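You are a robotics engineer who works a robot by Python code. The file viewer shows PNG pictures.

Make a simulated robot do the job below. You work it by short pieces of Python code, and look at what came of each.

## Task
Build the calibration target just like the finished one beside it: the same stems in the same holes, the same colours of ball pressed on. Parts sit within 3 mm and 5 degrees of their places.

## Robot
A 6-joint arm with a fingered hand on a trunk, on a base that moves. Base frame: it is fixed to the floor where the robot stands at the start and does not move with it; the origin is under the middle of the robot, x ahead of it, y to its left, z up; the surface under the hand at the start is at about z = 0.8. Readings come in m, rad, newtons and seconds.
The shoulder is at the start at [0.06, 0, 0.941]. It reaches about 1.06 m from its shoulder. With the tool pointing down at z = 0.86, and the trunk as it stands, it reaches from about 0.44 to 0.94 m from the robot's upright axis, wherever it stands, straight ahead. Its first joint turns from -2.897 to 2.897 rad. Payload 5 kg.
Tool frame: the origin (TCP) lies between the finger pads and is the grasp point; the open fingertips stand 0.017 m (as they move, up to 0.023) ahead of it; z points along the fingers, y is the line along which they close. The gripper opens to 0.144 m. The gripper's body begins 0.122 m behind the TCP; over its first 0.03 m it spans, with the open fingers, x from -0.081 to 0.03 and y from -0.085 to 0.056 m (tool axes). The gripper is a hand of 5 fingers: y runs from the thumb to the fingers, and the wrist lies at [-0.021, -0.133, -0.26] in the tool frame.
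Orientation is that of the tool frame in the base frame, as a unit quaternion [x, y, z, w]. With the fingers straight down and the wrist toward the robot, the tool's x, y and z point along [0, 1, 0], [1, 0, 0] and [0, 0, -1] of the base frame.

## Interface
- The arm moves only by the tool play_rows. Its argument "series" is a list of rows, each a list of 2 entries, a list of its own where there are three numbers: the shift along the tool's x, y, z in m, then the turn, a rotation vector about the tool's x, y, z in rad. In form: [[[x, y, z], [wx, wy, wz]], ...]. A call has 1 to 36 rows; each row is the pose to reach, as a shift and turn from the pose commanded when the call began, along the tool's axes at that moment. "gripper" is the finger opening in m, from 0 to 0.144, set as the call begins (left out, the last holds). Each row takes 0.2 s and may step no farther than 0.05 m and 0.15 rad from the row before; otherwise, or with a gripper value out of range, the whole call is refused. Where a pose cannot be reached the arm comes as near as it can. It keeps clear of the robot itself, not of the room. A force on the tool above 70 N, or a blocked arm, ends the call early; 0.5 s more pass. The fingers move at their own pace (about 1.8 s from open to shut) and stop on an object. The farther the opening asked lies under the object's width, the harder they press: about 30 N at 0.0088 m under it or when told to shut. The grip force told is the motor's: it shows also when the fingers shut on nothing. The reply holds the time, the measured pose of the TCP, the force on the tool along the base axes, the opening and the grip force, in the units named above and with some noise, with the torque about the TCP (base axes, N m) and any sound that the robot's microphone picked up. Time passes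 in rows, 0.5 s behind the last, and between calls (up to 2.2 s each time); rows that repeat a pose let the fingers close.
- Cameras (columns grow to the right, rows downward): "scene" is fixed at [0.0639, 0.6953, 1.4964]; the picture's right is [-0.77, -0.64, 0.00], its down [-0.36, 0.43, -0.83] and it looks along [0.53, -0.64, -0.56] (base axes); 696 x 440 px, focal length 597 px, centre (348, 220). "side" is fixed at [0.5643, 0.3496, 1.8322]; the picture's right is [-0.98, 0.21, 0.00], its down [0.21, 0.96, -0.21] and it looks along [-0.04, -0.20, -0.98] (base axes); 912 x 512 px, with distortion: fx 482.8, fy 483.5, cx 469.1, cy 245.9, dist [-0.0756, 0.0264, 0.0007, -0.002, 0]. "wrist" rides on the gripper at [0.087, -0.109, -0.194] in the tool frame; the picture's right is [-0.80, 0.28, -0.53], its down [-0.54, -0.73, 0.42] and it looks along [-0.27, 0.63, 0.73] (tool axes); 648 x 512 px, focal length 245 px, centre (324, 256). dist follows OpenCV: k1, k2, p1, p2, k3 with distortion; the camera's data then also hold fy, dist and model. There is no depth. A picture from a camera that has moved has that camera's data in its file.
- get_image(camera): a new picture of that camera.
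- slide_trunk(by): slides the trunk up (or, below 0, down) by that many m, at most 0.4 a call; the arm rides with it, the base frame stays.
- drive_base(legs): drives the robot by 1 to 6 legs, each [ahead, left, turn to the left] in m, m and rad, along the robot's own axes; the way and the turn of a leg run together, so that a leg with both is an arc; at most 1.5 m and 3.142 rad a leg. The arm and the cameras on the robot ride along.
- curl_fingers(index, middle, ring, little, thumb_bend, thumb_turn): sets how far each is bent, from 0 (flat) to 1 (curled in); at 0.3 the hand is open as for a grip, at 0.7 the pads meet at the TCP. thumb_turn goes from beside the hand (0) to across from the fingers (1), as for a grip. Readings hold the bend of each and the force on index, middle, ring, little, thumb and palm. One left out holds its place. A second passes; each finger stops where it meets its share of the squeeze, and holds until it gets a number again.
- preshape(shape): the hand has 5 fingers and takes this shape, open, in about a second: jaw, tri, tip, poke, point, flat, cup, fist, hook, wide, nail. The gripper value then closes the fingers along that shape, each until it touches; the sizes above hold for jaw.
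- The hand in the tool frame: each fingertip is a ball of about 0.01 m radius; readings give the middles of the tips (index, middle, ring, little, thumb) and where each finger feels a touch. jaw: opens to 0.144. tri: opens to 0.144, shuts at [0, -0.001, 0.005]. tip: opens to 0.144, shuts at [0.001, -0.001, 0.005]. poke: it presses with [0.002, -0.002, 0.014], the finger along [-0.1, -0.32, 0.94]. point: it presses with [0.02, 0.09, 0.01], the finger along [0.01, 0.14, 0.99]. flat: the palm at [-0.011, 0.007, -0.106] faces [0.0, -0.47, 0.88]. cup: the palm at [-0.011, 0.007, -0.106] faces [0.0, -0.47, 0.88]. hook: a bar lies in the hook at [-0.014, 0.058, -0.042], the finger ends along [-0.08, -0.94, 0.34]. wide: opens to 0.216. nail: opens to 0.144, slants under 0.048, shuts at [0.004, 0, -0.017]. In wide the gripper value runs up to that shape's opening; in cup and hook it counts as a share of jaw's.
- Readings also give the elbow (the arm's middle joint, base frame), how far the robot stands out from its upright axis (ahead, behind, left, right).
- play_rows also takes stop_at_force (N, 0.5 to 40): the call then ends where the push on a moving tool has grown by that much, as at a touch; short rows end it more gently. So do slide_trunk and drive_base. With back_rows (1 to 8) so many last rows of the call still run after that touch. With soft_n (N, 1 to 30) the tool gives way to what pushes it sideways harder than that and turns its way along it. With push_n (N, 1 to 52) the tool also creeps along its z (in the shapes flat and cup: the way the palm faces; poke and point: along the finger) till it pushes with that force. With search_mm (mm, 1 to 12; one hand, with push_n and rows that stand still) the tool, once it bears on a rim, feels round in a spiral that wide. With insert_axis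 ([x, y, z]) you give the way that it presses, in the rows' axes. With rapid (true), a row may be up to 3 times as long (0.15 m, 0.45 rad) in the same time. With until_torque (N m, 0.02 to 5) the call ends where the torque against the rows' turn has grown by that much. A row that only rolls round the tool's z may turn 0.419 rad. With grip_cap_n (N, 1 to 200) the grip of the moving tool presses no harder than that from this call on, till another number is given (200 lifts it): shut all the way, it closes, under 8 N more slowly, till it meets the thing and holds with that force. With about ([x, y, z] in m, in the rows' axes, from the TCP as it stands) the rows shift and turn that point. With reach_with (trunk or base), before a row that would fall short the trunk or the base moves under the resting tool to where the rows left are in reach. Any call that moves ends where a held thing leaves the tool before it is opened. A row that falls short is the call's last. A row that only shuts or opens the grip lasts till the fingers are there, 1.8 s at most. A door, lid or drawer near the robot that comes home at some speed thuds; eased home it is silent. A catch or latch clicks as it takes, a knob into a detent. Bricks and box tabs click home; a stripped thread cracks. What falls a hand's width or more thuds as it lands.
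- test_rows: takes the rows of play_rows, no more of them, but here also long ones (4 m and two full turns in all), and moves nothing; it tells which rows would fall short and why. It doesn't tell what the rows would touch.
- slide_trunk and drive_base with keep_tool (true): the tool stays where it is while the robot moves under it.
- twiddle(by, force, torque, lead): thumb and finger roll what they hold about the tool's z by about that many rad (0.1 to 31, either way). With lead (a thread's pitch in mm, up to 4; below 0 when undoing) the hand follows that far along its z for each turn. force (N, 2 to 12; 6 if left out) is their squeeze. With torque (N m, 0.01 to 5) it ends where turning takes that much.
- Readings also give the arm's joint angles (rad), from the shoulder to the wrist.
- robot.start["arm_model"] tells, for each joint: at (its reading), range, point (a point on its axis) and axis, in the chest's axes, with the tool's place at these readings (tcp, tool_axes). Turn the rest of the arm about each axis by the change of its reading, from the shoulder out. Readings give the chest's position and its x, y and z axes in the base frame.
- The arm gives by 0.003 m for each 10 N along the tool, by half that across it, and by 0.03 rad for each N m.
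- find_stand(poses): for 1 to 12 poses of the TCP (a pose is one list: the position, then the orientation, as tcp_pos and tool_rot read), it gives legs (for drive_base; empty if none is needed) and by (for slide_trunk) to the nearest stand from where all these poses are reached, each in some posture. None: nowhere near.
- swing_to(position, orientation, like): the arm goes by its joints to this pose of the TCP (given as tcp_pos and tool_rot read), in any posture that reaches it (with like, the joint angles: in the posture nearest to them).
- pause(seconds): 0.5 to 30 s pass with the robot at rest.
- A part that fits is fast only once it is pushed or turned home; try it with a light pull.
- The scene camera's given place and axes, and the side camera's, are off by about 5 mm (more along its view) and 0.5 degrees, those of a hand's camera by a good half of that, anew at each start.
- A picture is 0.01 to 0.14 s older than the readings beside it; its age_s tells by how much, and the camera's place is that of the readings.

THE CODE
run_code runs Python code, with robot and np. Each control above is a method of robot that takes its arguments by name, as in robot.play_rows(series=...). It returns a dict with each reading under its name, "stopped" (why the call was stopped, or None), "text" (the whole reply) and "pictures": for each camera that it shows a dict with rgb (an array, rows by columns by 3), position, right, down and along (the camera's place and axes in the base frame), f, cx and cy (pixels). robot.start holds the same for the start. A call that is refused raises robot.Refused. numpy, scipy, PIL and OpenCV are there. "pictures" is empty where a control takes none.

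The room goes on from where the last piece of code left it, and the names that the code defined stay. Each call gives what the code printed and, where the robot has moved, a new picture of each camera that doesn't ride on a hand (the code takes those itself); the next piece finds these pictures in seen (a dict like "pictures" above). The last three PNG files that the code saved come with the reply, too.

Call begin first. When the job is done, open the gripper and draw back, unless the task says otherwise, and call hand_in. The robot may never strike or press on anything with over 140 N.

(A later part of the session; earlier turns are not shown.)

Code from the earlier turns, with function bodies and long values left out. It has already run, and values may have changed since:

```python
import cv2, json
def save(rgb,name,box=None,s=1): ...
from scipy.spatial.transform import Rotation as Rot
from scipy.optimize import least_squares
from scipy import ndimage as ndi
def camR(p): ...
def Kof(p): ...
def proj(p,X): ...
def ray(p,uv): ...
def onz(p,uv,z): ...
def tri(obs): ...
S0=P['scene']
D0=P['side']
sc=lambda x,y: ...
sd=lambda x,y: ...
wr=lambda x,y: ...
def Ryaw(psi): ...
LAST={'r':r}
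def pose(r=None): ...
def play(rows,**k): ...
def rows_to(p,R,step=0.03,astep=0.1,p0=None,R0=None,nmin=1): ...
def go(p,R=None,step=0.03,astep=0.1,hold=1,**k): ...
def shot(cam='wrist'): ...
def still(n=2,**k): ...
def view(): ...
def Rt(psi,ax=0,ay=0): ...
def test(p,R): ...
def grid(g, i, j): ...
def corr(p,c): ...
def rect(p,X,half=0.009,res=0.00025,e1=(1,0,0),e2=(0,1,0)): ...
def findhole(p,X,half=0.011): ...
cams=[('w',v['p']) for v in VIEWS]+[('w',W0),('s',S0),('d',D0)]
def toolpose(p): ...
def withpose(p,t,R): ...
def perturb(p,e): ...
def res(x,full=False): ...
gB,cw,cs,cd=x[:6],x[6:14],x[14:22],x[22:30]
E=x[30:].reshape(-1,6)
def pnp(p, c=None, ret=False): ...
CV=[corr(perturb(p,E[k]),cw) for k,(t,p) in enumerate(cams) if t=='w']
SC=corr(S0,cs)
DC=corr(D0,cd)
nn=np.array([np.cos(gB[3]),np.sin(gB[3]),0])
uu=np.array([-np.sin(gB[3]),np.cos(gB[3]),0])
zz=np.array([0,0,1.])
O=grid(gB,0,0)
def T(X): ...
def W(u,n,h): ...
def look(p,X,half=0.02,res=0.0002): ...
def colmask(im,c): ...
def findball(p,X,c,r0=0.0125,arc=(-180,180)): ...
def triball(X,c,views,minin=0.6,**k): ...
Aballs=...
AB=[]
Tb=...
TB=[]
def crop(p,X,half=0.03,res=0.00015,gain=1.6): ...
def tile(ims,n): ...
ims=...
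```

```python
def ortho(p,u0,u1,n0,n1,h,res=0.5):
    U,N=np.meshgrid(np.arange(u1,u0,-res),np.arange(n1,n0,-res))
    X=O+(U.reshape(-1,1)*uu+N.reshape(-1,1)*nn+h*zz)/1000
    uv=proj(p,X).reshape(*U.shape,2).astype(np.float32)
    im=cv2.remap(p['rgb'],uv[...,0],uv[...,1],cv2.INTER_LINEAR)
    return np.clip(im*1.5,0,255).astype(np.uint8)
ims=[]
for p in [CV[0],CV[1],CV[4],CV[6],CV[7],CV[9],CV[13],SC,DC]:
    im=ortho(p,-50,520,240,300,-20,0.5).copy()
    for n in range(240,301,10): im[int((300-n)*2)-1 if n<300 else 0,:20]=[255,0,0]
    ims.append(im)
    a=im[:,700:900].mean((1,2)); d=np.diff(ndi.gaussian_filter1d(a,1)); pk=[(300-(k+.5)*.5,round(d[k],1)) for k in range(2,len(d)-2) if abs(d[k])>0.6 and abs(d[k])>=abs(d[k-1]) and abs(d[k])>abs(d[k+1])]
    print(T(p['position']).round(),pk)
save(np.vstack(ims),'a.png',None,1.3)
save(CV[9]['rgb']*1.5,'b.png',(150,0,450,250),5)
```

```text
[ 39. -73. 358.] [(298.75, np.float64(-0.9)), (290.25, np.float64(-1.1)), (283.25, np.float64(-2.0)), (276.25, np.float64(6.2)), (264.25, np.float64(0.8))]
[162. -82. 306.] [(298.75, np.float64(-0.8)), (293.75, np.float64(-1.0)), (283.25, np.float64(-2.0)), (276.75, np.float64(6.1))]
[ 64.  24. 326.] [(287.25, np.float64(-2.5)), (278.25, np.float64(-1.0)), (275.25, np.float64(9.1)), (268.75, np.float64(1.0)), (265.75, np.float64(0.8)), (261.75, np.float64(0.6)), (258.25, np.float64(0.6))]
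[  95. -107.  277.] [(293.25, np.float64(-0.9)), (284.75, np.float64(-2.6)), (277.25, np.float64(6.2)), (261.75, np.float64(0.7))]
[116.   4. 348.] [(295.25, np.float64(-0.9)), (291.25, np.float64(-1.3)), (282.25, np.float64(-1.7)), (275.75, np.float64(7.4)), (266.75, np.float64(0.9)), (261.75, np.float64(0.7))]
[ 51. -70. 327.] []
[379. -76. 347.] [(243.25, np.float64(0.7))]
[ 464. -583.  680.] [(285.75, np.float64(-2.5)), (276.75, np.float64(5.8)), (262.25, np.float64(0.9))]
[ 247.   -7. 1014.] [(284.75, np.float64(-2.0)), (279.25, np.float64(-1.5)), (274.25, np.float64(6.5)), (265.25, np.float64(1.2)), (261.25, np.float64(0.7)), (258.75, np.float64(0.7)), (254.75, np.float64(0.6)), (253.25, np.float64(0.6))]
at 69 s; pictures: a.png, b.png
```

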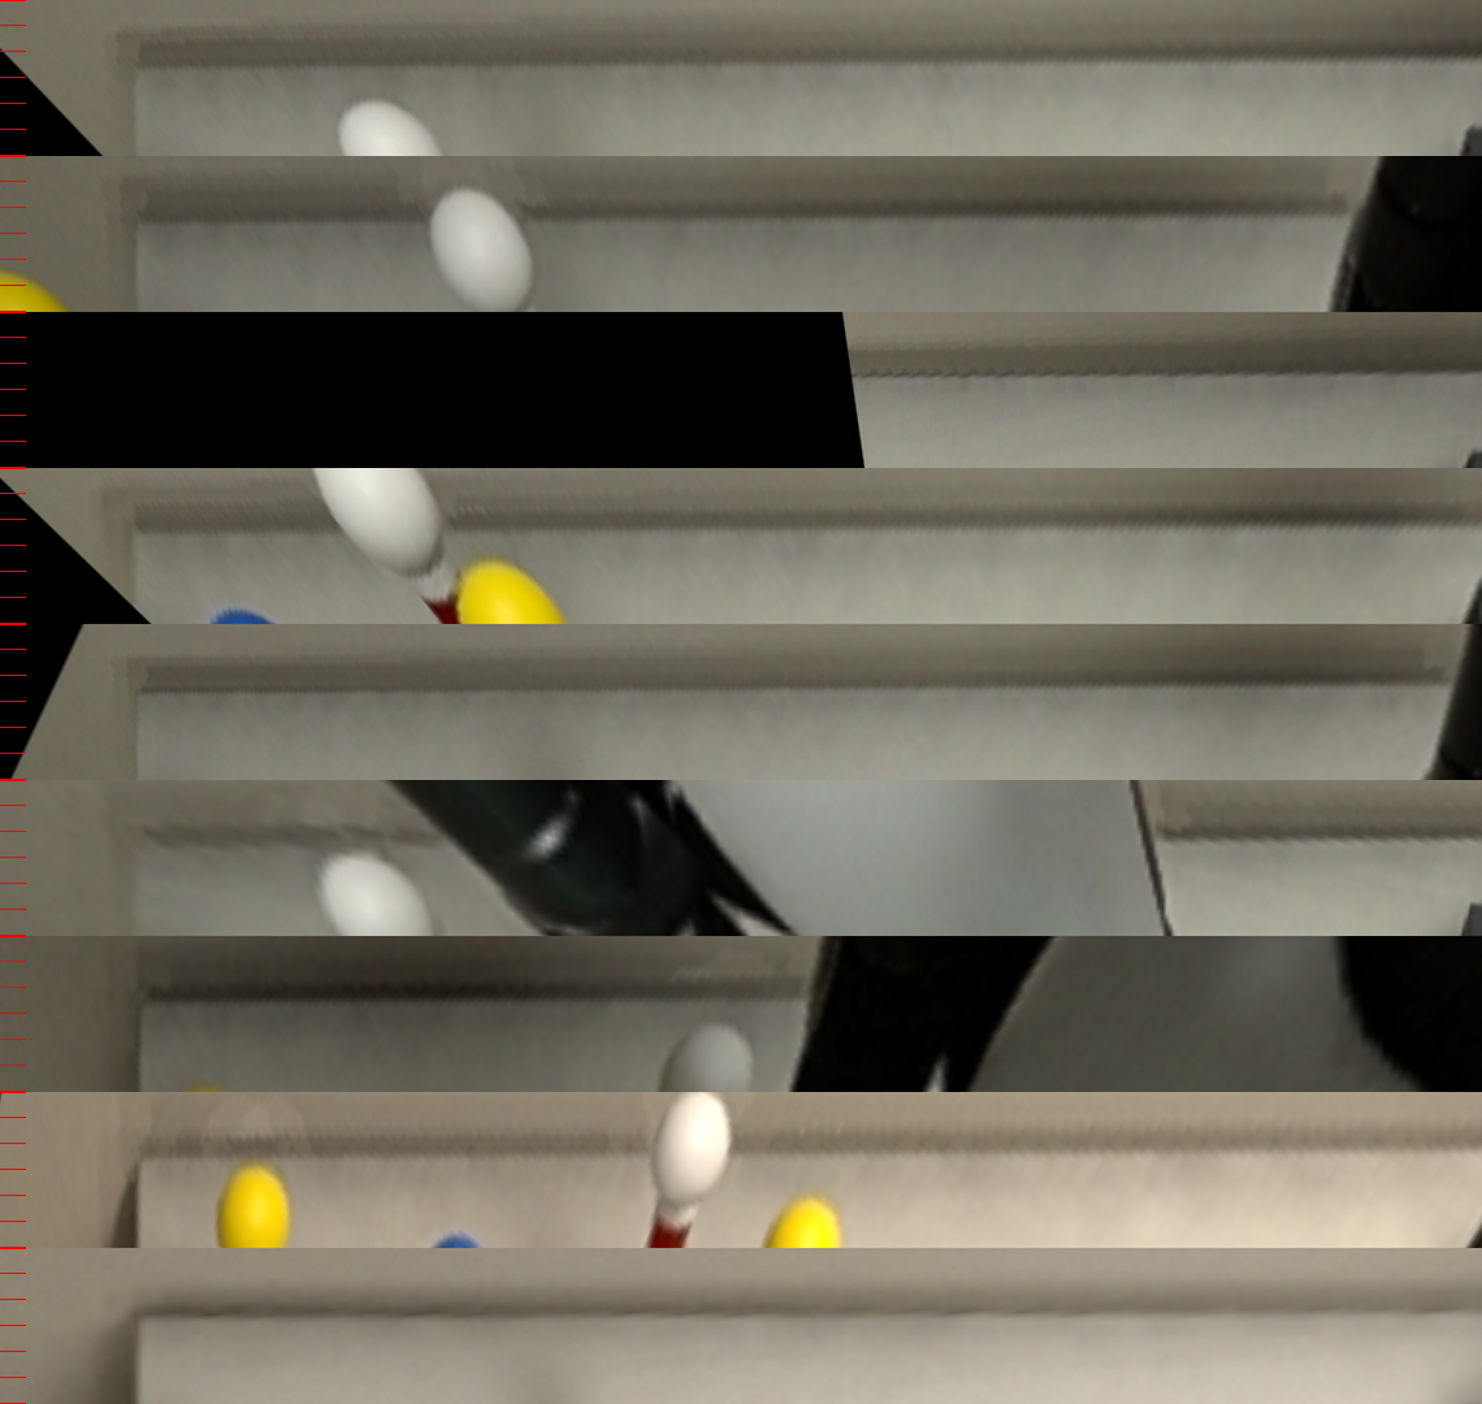

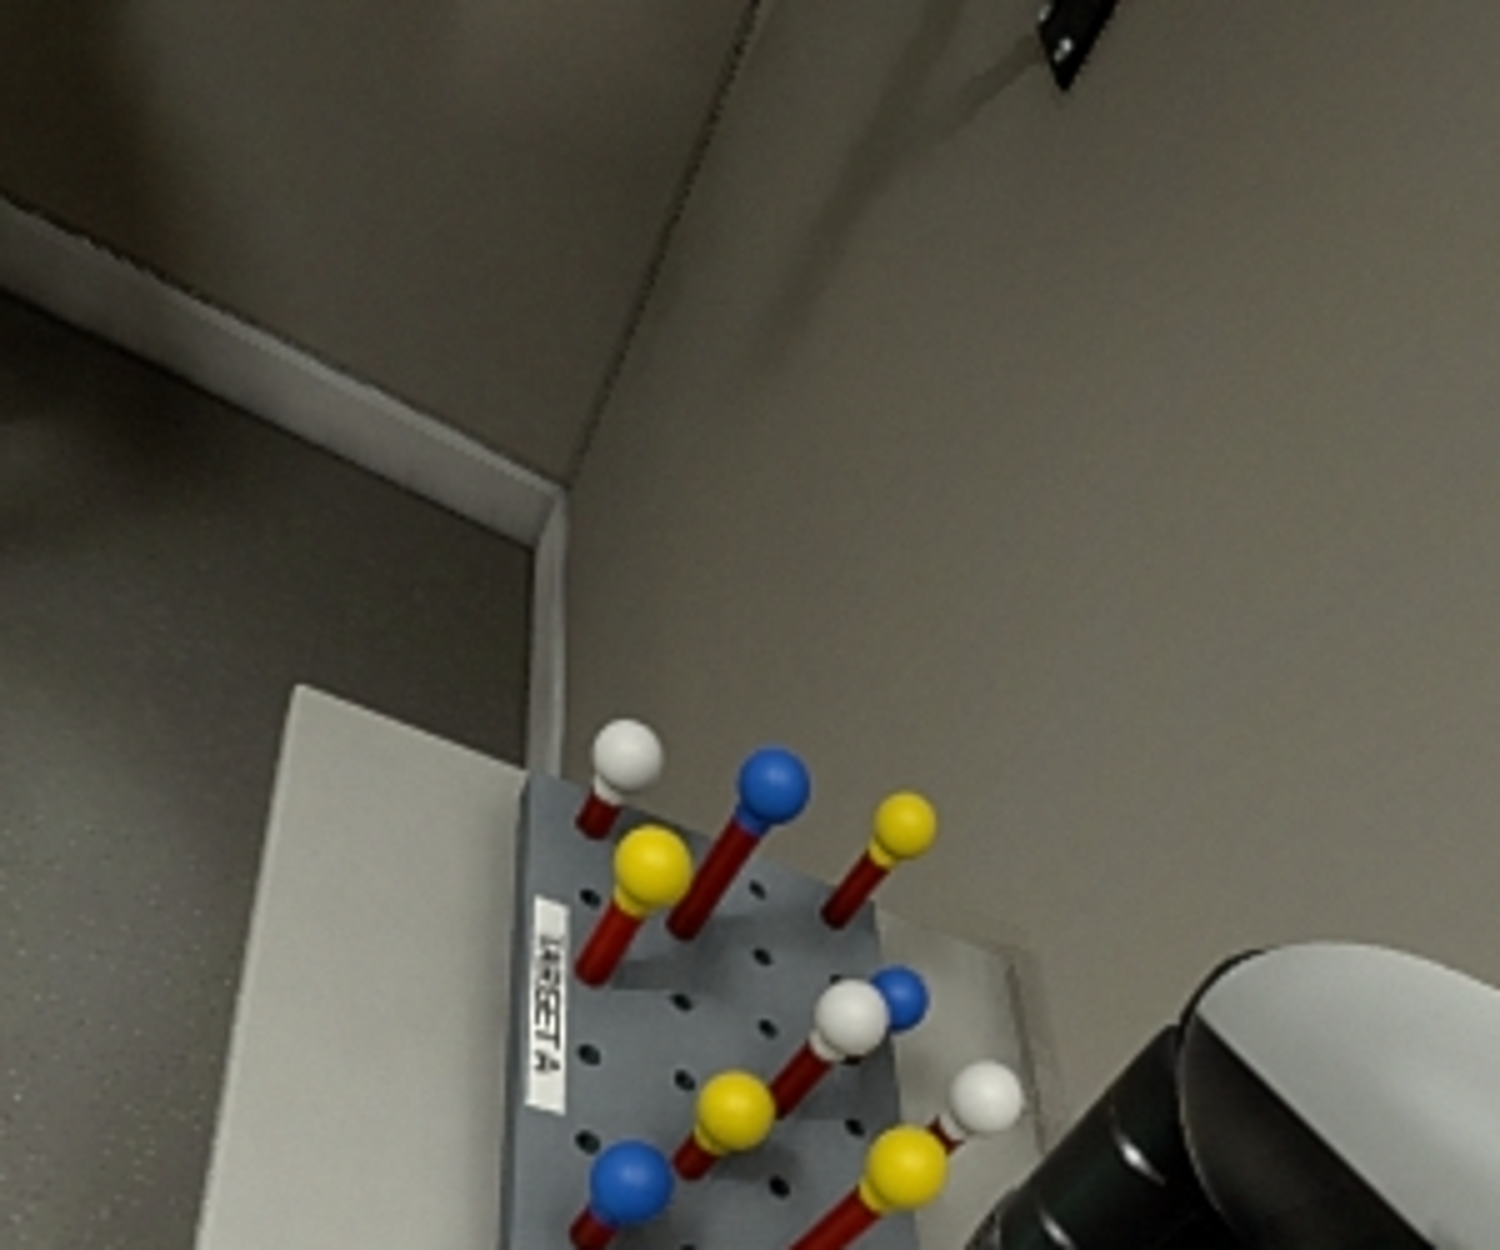

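```python
def nzline(p,uv):
    o=T(p['position']);v=ray(p,uv)[0];v=np.array([v@uu,v@nn,v@zz]);return o[1:],v[1:]
def isect(a,b):
    t=np.linalg.solve(np.c_[a[1],-b[1]],b[0]-a[0]);return a[0]+t[0]*a[1]
print(DC['rgb'][480,372:396].mean(1).round())
print('floor line',T(onz(CV[9],[(150+533/5-.4,620/5)],0.0)),T(onz(DC,[(380,480)],0.0)))
print('top line',isect(nzline(CV[9],(150+566/5-.4,620/5)),nzline(DC,(388.5,480))))
print(T(onz(CV[9],[(150+566/5-.4,620/5)],0.09)),T(onz(DC,[(388.5,480)],0.09)))
from scipy.spatial import ConvexHull
def frame(a):
    a=a/np.linalg.norm(a);e1=np.cross(nn,a);e1/=np.linalg.norm(e1);return np.c_[e1,np.cross(a,e1),a]
def sil_cyl(p,P,Rm,L,r=0.006,z0=0,ends=True):
    # local silhouette points and outward 3D directions
    c=Rm.T@(p['position']-P);a0=np.arctan2(c[1],c[0]);da=np.arccos(r/np.hypot(c[0],c[1]))
    pts=[];out=[];tan=[]
    for sg in(-1,1):
        a=a0+sg*da;e=np.array([np.cos(a),np.sin(a),0])
        for z in np.arange(z0+0.001,L-0.0009,0.001): pts.append(e*r+[0,0,z]);out.append(e);tan.append([0,0,1])
    if ends:
      for z,off in((z0,0),(L,np.pi)):
        for a in a0+off+np.linspace(-1.3,1.3,14):
            if z==L and abs(a-a0-off)<0.55: continue
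            e=np.array([np.cos(a),np.sin(a),0]);pts.append(e*r+[0,0,z]);out.append(e);tan.append([-e[1],e[0],0])
    return np.array(pts),np.array(out),np.array(tan,float)
def feat(rgb,c):
    im=rgb.astype(np.float32)
    return {'r':im[...,0]-0.5*(im[...,1]+im[...,2]),'y':0.5*(im[...,1]+im[...,0])-im[...,2],'b':im[...,2]-im[...,0],'w':im.mean(2)}[c]
def edges(p,X,OUT,TAN,c,rng=2.5,thr=8,dark=25):
    U=proj(p,X);Tn=proj(p,X+TAN*1e-4)-U;N=np.c_[-Tn[:,1],Tn[:,0]];N/=np.linalg.norm(N,axis=1)[:,None]
    N*=np.sign(((proj(p,X+OUT*1e-4)-U)*N).sum(1))[:,None]
    s=np.arange(-rng-1,rng+1.01,0.1);xy=(U[:,None,:]+N[:,None,:]*s[None,:,None]).astype(np.float32)
    f=cv2.remap(feat(p['rgb'],c),xy[...,0],xy[...,1],cv2.INTER_CUBIC)
    d=f[:,:-20]-f[:,20:];k=d.argmax(1);w=d.max(1);sk=s[10:-10]
    dd=np.clip(d-0.6*w[:,None],0,None)*(np.abs(np.arange(d.shape[1])[None]-k[:,None])<12);off=(dd*sk).sum(1)/(dd.sum(1)+1e-9)
    Ue=U+N*off[:,None];o=(Ue+N*2).astype(np.float32)
    g=cv2.remap(p['rgb'].astype(np.float32),o[:,None,0],o[:,None,1],cv2.INTER_LINEAR)[:,0]
    fo=feat(g[None],c)[0]
    ok=(w>thr)&(k>0)&(k<d.shape[1]-1)&(g.mean(1)>dark)&((fo<0.5*w+8)|(c=='w'))
    return Ue,N,ok
def fitstem(views,P,L,a=zz,free='xyzLr',sig=None,its=4,r=0.006,ends=True,z0=0):
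    Rm0=frame(np.asarray(a,float));names='xyzLrab';idx=[names.index(c) for c in free];x=np.zeros(7)
    def model(x,pts):
        q=pts.copy();q[:,:2]*=(r+x[4])/r;q[:,2]*=(L+x[3])/L
        return P+x[:3]+q@(Rot.from_rotvec(Rm0@[x[5],x[6],0]).as_matrix()@Rm0).T
    for it in range(its):
        D=[]
        for p in views:
            if (P-p['position'])@p['along']<0.05: continue
            pts,out,tan=sil_cyl(p,P+x[:3],Rm0,L,r,z0,ends);Ue,N,ok=edges(p,model(x,pts),out@Rm0.T,tan@Rm0.T,'r',rng=2.5 if it<2 else 1.5)
            if ok.sum()>8: D.append((p,pts[ok],Ue[ok],N[ok]))
        def rs(y):
            z=np.zeros(7);z[idx]=y
            e=[((proj(p,model(z,pts))-Ue)*N).sum(1)/0.25 for p,pts,Ue,N in D]
            return np.concatenate(e+[y/(np.array([.003]*5+[.1,.1]) if sig is None else np.array(sig))[idx]])
        so=least_squares(rs,x[idx],loss='cauchy',x_scale=.001);x[idx]=so.x
    ax=Rot.from_rotvec(Rm0@[x[5],x[6],0]).as_matrix()@Rm0[:,2]
    return dict(P=P+x[:3],L=L+x[3],r=r+x[4],a=ax,n=len(so.fun),nv=len(D),med=np.median(np.abs(so.fun))*0.25,D=D)
RS=[]
for n_,Ls in((163,[20,20,20,20,40]),(213,[40,40,60,60,60])):
    for k,L in enumerate(Ls):
        f=fitstem(CV+[SC,DC],W(-64.5-44*k,n_,0),L/1000,free='xyzLrab');RS.append(f);print(T(f['P']).round(1),round(f['L']*1000,1),round(f['r']*1000,2),f['a'].round(3),f['nv'],f['n'],round(f['med'],2))
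for c,X in AB[:5]:
    t=T(X);f=fitstem(CV+[SC,DC],W(t[0],t[1],0),(t[2]-17)/1000,free='xyzrab');print(T(f['P']).round(1),round(f['r']*1000,2),f['a'].round(3),f['nv'],f['n'],round(f['med'],2))
```

```text
[ 74.  76.  76.  76.  78.  77.  76.  79.  95. 107. 121. 125. 119. 110. 105. 102.  77.  50.  47.  52.  54.  56.  56.  56.]
floor line [[1730.8541  262.7215 -820.0408]] [[ 736.8024  292.3689 -820.0408]]
top line [ 222.9589 -554.5486]
[[1630.0085  281.2038 -730.0408]] [[ 711.4737  248.6786 -730.0408]]
[-63.9 162.5   1.5] 19.6 5.97 [ 0.    -0.002  1.   ] 14 803 0.16
[-107.7  162.3    1.5] 20.0 5.81 [ 0.015 -0.011  1.   ] 12 667 0.16
[-151.6  162.7    1.7] 19.6 5.81 [ 0.004 -0.002  1.   ] 13 699 0.15
[-195.8  163.1    1.6] 19.4 5.9 [-0.005  0.015  1.   ] 12 648 0.14
[-239.5  163.     1.3] 37.6 5.8 [ 0.02  -0.032  0.999] 11 826 0.19
[-63.6 212.7   1.3] 39.2 5.84 [-0.011 -0.001  1.   ] 13 1159 0.13
[-107.5  212.7    1.4] 39.3 5.79 [-0.01   0.001  1.   ] 14 1033 0.14
[-151.6  212.8    1.1] 59.2 5.71 [-0.     0.004  1.   ] 12 1244 0.15
[-195.6  213.     1.4] 58.9 5.71 [-0.001  0.006  1.   ] 11 1120 0.13
[-239.   212.9    1.7] 58.4 5.42 [ 0.006 -0.005  1.   ] 7 823 0.19
[247.4 124.    1.4] 6.07 [-0.003 -0.002  1.   ] 16 1663 0.12
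[246.8  51.8   1.7] 6.15 [0.031 0.017 0.999] 12 392 0.17
[283.4 159.6   1.5] 6.1 [-0.006 -0.003  1.   ] 16 1081 0.18
[283.   87.7   1.8] 6.18 [0.006 0.008 1.   ] 12 558 0.14
[319.2 123.6   1.8] 6.12 [-0.009 -0.001  1.   ] 12 899 0.13
at 69 s; pictures: none, as the robot has not moved
```

```python
print('top line',isect(nzline(CV[9],(150+566/5-.4,620/5)),nzline(DC,(379.6,480))), 'floor',isect(nzline(CV[9],(150+533/5-.4,620/5)),nzline(DC,(388.0,480))))
go([0.56,0.12,1.05],-14,gripper=0.022)
HV=[]
ctr=np.array([0.52,0.20,1.08])
for ps,ax,ay in [(-50,0,0),(-50,0,-30),(-85,0,0),(-14,0,0),(20,0,0),(50,0,0),(80,0,0),(20,0,-25),(-14,0,-25)]:
    R=Rt(ps,ax,ay);t=test(ctr,R)
    if 'every row is in reach' not in t: print(ps,t['text']); continue
    r=go(ctr,R);r=still(2);s=shot('scene');d=shot('side');w=shot();HV.append((toolpose(w),corr(s,cs),corr(d,cd)));print(ps,r['joint angles'],r['fingertips'][0],r['fingertips'][4],r['stands out'])
ims=[]
for (t,R),s,d in HV:
    ims.append(crop(s,t+R@[0,0,-0.06],0.1,0.0004,1.3))
save(tile(ims,3),'a.png')
```

```text
top line [ 276.9426 -717.2016] floor [ 264.6381 -826.6557]
-50 [-0.674, 0.024, 0.0, 1.531, -1.262, 1.906, 0.925] [0.0008, 0.0217, 0.006] [0.0006, -0.0223, 0.0042] [0.58, 0.319, 0.368, 0.319]
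-50 [-0.684, 0.438, 0.0, 1.056, -1.932, 2.744, -0.017] [0.0008, 0.0217, 0.006] [0.0006, -0.0223, 0.0042] [0.621, 0.319, 0.436, 0.319]
-85 [-0.658, 0.274, 0.0, 1.218, -1.639, 2.595, 0.941] [0.0008, 0.0217, 0.006] [0.0006, -0.0223, 0.0042] [0.614, 0.319, 0.396, 0.319]
-14 [-0.571, -0.182, 0.0, 1.74, -0.885, 1.358, 0.538] [0.0008, 0.0217, 0.006] [0.0006, -0.0223, 0.0042] [0.581, 0.319, 0.331, 0.319]
20 [-0.367, -0.229, 0.0, 1.778, -0.307, 1.105, -0.281] [0.0008, 0.0217, 0.006] [0.0006, -0.0223, 0.0042] [0.589, 0.319, 0.319, 0.319]
50 [-0.208, -0.14, 0.0, 1.698, 0.077, 1.283, -1.124] [0.0008, 0.0217, 0.006] [0.0006, -0.0223, 0.0042] [0.609, 0.319, 0.319, 0.319]
80 [-0.138, 0.037, 0.0, 1.513, 0.115, 1.679, -1.815] [0.0008, 0.0217, 0.006] [0.0006, -0.0223, 0.0042] [0.613, 0.319, 0.319, 0.319]
20 [-0.667, -0.182, 0.0, 1.777, -0.967, 1.251, -0.012] [0.0008, 0.0217, 0.006] [0.0006, -0.0223, 0.0042] [0.579, 0.319, 0.336, 0.319]
-14 [-0.737, 0.075, 0.0, 1.506, -1.332, 1.824, 0.286] [0.0008, 0.0217, 0.006] [0.0006, -0.0223, 0.0042] [0.592, 0.319, 0.412, 0.319]
at 94 s; pictures: scene, side, a.png
```

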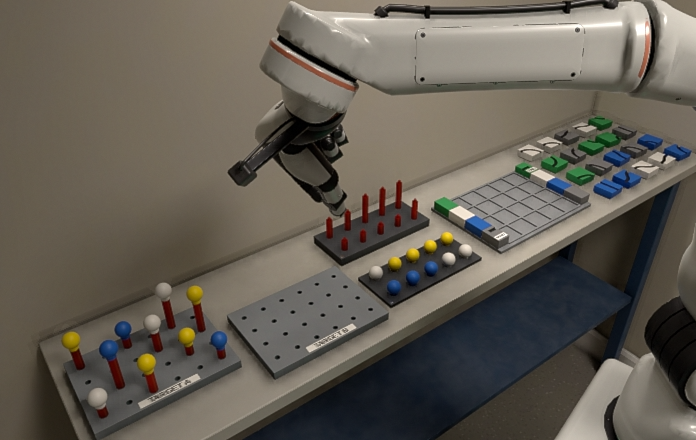

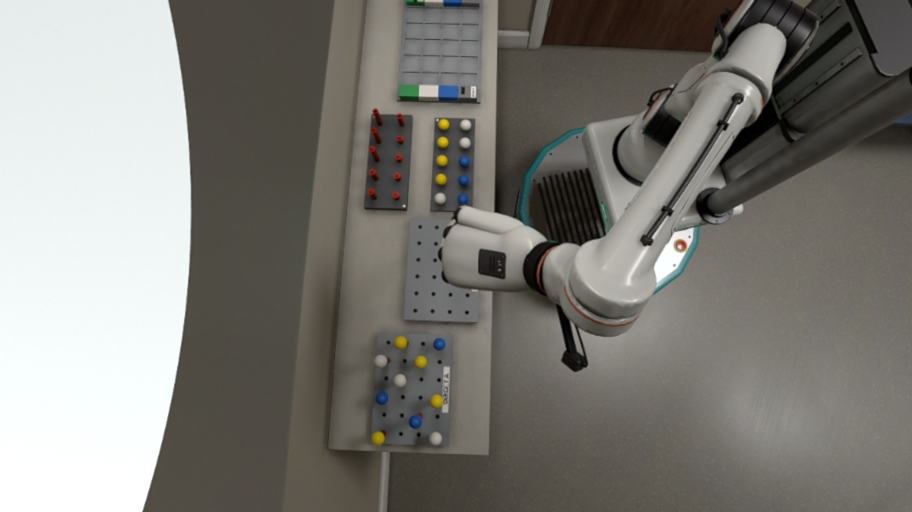

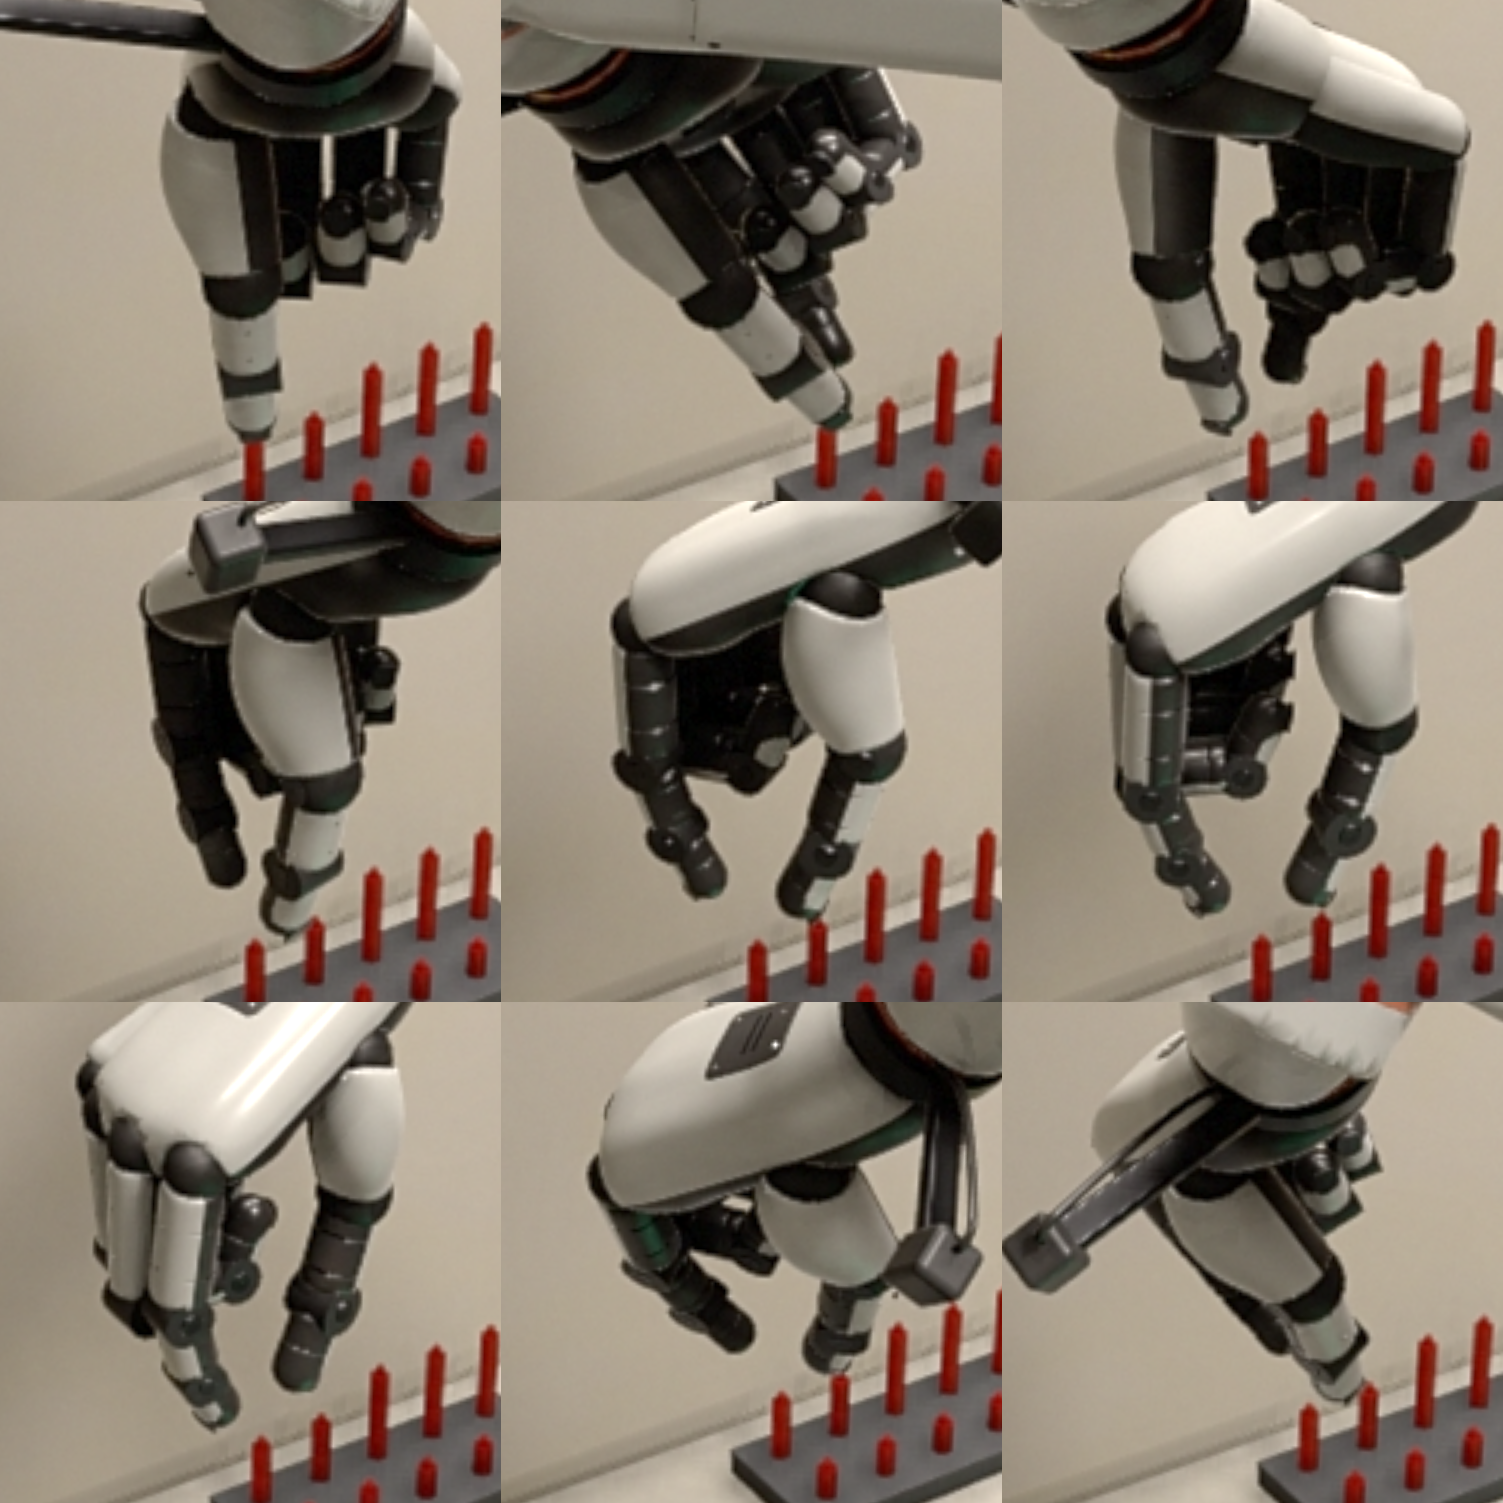

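```python
def toolplane(s,t,R,ax,off,res=0.0003):
    a=np.arange(-0.1,0.1,res);z=np.arange(-0.15,0.03,res);A,Zz=np.meshgrid(a,z)
    L=np.zeros((A.size,3));L[:,ax]=A.ravel();L[:,1-ax]=off;L[:,2]=Zz.ravel()
    uv=proj(s,t+L@R.T).reshape(*A.shape,2).astype(np.float32)
    im=cv2.remap(s['rgb'],uv[...,0],uv[...,1],cv2.INTER_CUBIC);im=np.clip(255*(im/255*1.3)**0.6,0,255).astype(np.uint8).copy()
    for v in range(-100,101,20):
        k=int((v/1000+0.1)/res);cv2.line(im,(k,0),(k,im.shape[0]),(0,160,255),1);cv2.putText(im,str(v),(k+2,12),0,0.45,(255,255,0),1)
    for v in range(-140,31,20):
        k=int((v/1000+0.15)/res);cv2.line(im,(0,k),(im.shape[1],k),(0,160,255),1);cv2.putText(im,str(v),(2,k-2),0,0.45,(255,255,0),1)
    return im
g=lambda k,ax,off:toolplane(HV[k][1],*HV[k][0],ax,off)
save(tile([g(5,1,0),g(4,1,0),g(0,0,0.0),g(5,1,-0.015)],2),'a.png',None,1.2)
r=go([0.56,0.12,1.0],-14)
```

```text
at 96 s; pictures: scene, side, a.png
```

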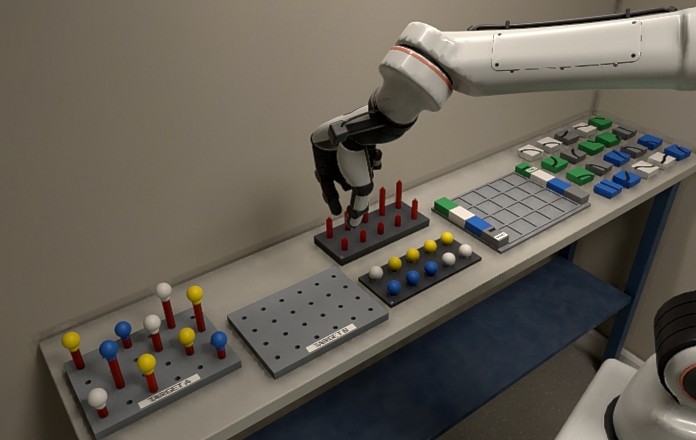

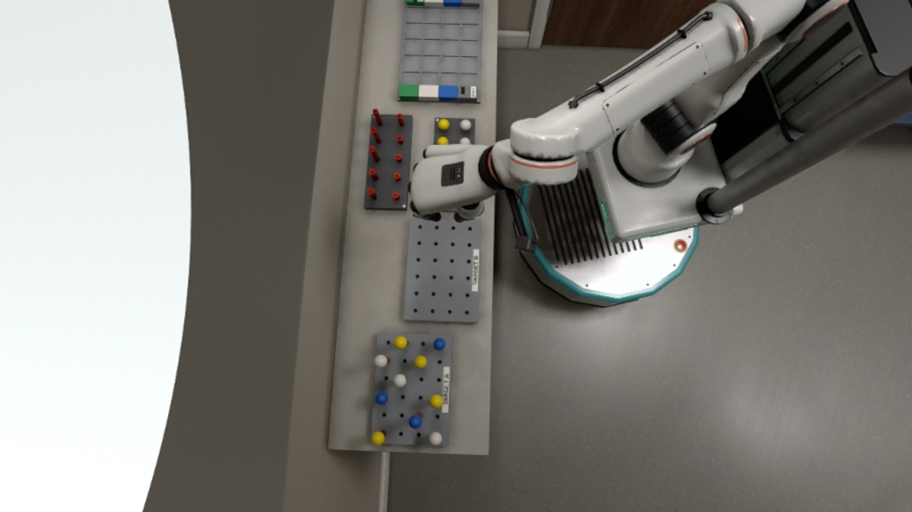

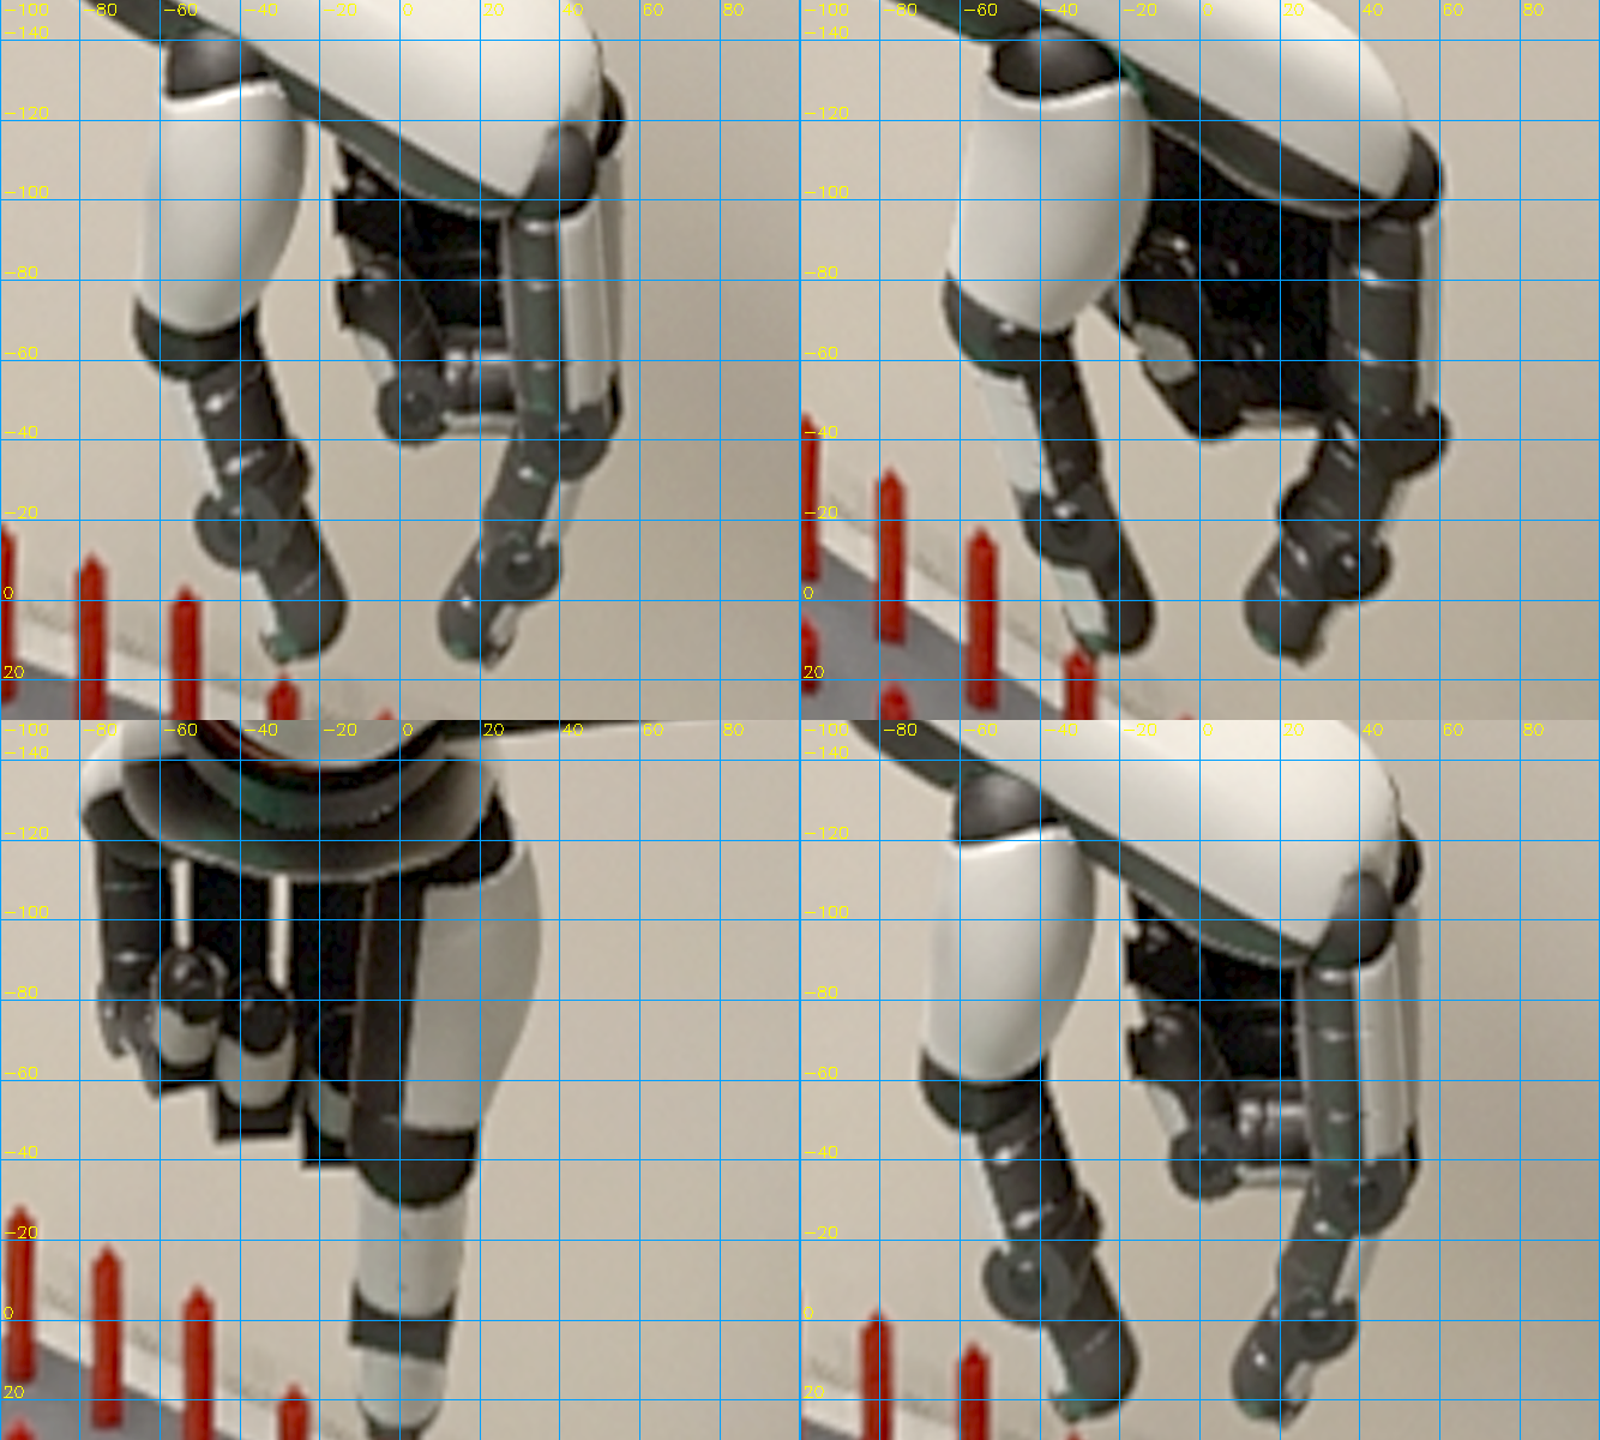

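```python
RACK={}
for row,(n_,Ls) in enumerate(((163,[20,20,20,20,40]),(213,[40,40,60,60,60]))):
    for k,L in enumerate(Ls):
        f=fitstem(CV+[SC,DC],W(-63.8-43.9*k,n_,1.4),(L-0.7)/1000,free='xy',r=0.00585)
        RACK[(row,k)]=dict(P=f['P'],L=L);print(row,k,T(f['P']).round(2))
TRAY={(0 if k>=5 else 1,k%5):dict(c=c,X=X) for k,(c,X) in enumerate(TB)}
BST={}   # stems on B
BBALL={}
HOLES=[grid(gB,i,j) for i in range(6) for j in range(4)]
def localize(w,skip=(),verbose=False):
    q=corr(w,cw);e=np.zeros(6)
    for it in range(2):
        X=[];U=[];S=[]
        for H in HOLES:
            h=findhole(q,H)
            if h is not None and np.linalg.norm(h[0]-H)<0.005: X.append(H);U.append(proj(q,h[0])[0]);S.append(0.08)
        nh=len(X)
        for k,b in list(TRAY.items()):
            if ('b',k) in skip: continue
            f=findball(q,b['X'],b['c'],arc=(-130,130))
            if f and f[2]>0.85 and abs(f[1]-0.012)<0.0007: X.append(b['X']);U.append(proj(q,f[0])[0]);S.append(0.25)
        ED=[]
        for k,s in RACK.items():
            if ('s',k) in skip or (s['P']-q['position'])@q['along']<0.05: continue
            pts,out,tan=sil_cyl(q,s['P'],np.eye(3),(s['L']-0.7)/1000,0.00585);Ue,N,ok=edges(q,s['P']+pts,out,tan,'r',rng=2.5 if it==0 else 1.5)
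            if ok.sum()>25: ED.append((s['P']+pts[ok],Ue[ok],N[ok]))
        X=np.array(X).reshape(-1,3);U=np.array(U).reshape(-1,2);S=np.array(S)[:,None]
        def rs(e):
            c=corr(perturb(w,e),cw);o=[e/np.array([.001]*3+[.0015]*3)]
            if len(X): o.append(((proj(c,X)-U)/S).ravel())
            for P_,Ue,N in ED: o.append(((proj(c,P_)-Ue)*N).sum(1)/0.25/np.sqrt(len(P_)/4))
            return np.concatenate(o)
        so=least_squares(rs,e,loss='soft_l1',x_scale=.001);e=so.x;pw=perturb(w,e);q=corr(pw,cw)
    t,R=toolpose(pw);q['t']=t;q['R']=R;q['info']=(nh,len(X)-nh,len(ED),(e*1000).round(1),(np.sqrt(np.diag(np.linalg.inv(so.jac.T@so.jac)))[:3]*1000).round(2))
    if verbose: print('loc',T(t).round(2),q['info'])
    return q
def rel(dw,dr=None,R=None,n=1,hold=1,**k):
    # shift by dw (base axes), turn by dr (base axes)
    if R is None: R=pose()[1]
    d=R.T@np.asarray(dw,float);w=np.zeros(3) if dr is None else R.T@np.asarray(dr)
    n=max(n,int(np.ceil(np.linalg.norm(d)/0.04)),int(np.ceil(np.linalg.norm(w)/0.12)))
    rows=[[d*(i+1)/n,w*(i+1)/n] for i in range(n)];rows+=[rows[-1]]*hold
    return play(rows,**k)
def servo(p,R,tol=0.0003,its=4,skip=(),verbose=True,atol=0.004):
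    for it in range(its+1):
        q=localize(shot(),skip);d=p-q['t'];w=Rot.from_matrix(R@q['R'].T).as_rotvec()
        if verbose: print('  servo err',(np.array([d@uu,d@nn,d@zz])*1000).round(2),(w*1000).round(1),q['info'][:3],q['info'][4])
        if (np.linalg.norm(d)<tol and np.linalg.norm(w)<atol) or it==its: return q
        rel(d,w if np.linalg.norm(w)>atol*0.6 else None,q['R'],hold=2)
RA=Ryaw(gB[3])
s=RACK[(1,0)];u_,n_,_=T(s['P'])
go(W(u_,n_-20,110),RA)
r=go(W(u_,n_,75),RA,step=0.01,stop_at_force=6);print(r['contact_force'])
q=servo(W(u_,n_,70),RA)
print(LAST['r']['text'])
save(q['rgb'],'a.png',None,2)
```

```text
0 0 [-63.97 162.52   1.4 ]
0 1 [-107.89  162.57    1.4 ]
0 2 [-151.82  162.88    1.4 ]
0 3 [-195.81  163.1     1.4 ]
0 4 [-239.6   163.23    1.4 ]
1 0 [-63.65 212.42   1.4 ]
1 1 [-107.59  212.56    1.4 ]
1 2 [-151.57  212.79    1.4 ]
1 3 [-195.52  212.95    1.4 ]
1 4 [-239.48  213.28    1.4 ]
[-0.1, -0.8, 1.2]
  servo err [-0.72 -0.91 -3.86] [-2.2 -1.7 -0.5] (7, 0, 8) [0.15 0.08 0.23]
  servo err [-0.53 -0.03  0.74] [-0.5 -5.7 -0.4] (7, 0, 8) [0.12 0.08 0.21]
  servo err [ 0.58 -0.09  0.19] [1.1 6.  8.3] (6, 0, 8) [0.1  0.09 0.19]
  servo err [ 0.26  0.04 -0.87] [ 1.7  5.4 -0.4] (7, 0, 8) [0.1  0.08 0.19]
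  servo err [-0.41  0.34  0.16] [ 1.3 -8.1 -0.9] (7, 0, 8) [0.09 0.08 0.18]
t: 103.9
tcp_pos: [0.7068, -0.0069, 0.8889]
tool_rot: [0.788, 0.616, -0.002, -0.002]
contact_force: [-0.4, -0.2, 0.8]
mean force: [-0.21, -0.5, -0.05]
ft_torque: [-0.02, -0.04, -0.04]
finger_gap: 0.021
gripper_force: 0.1
shape: tip
bend: [0.63, 0.93, 0.95, 0.96, 0.64, 1.0]
finger forces: [0.0, 0.1, 0.1, 0.1, 0.0, 0.1]
fingertips: [[0.0008, 0.0217, 0.006], [-0.012, -0.0049, -0.0677], [-0.0353, -0.01, -0.0792], [-0.0521, -0.0117, -0.0884], [0.0006, -0.0223, 0.0042]]
joint angles: [-0.007, 0.232, 0.0, 1.74, -0.45, 0.653, 0.276]
elbow: [0.1777, 0.0002, 1.2781]
joints allow a turn about the tool's z of: [1.92, -2.094]
trunk travel left (down, up): [-0.35, 0.24]
robot x, y, heading: [0.0008, -0.0033, 0.002]
stands out: [0.768, 0.319, 0.319, 0.319]
chest position: [0.0016, -0.0002, 0.9409]
chest axes: [[1.0, 0.0, -0.0011], [0.0, 1.0, -0.0004], [0.0011, 0.0004, 1.0]]
at 104 s; pictures: scene, side, a.png
```

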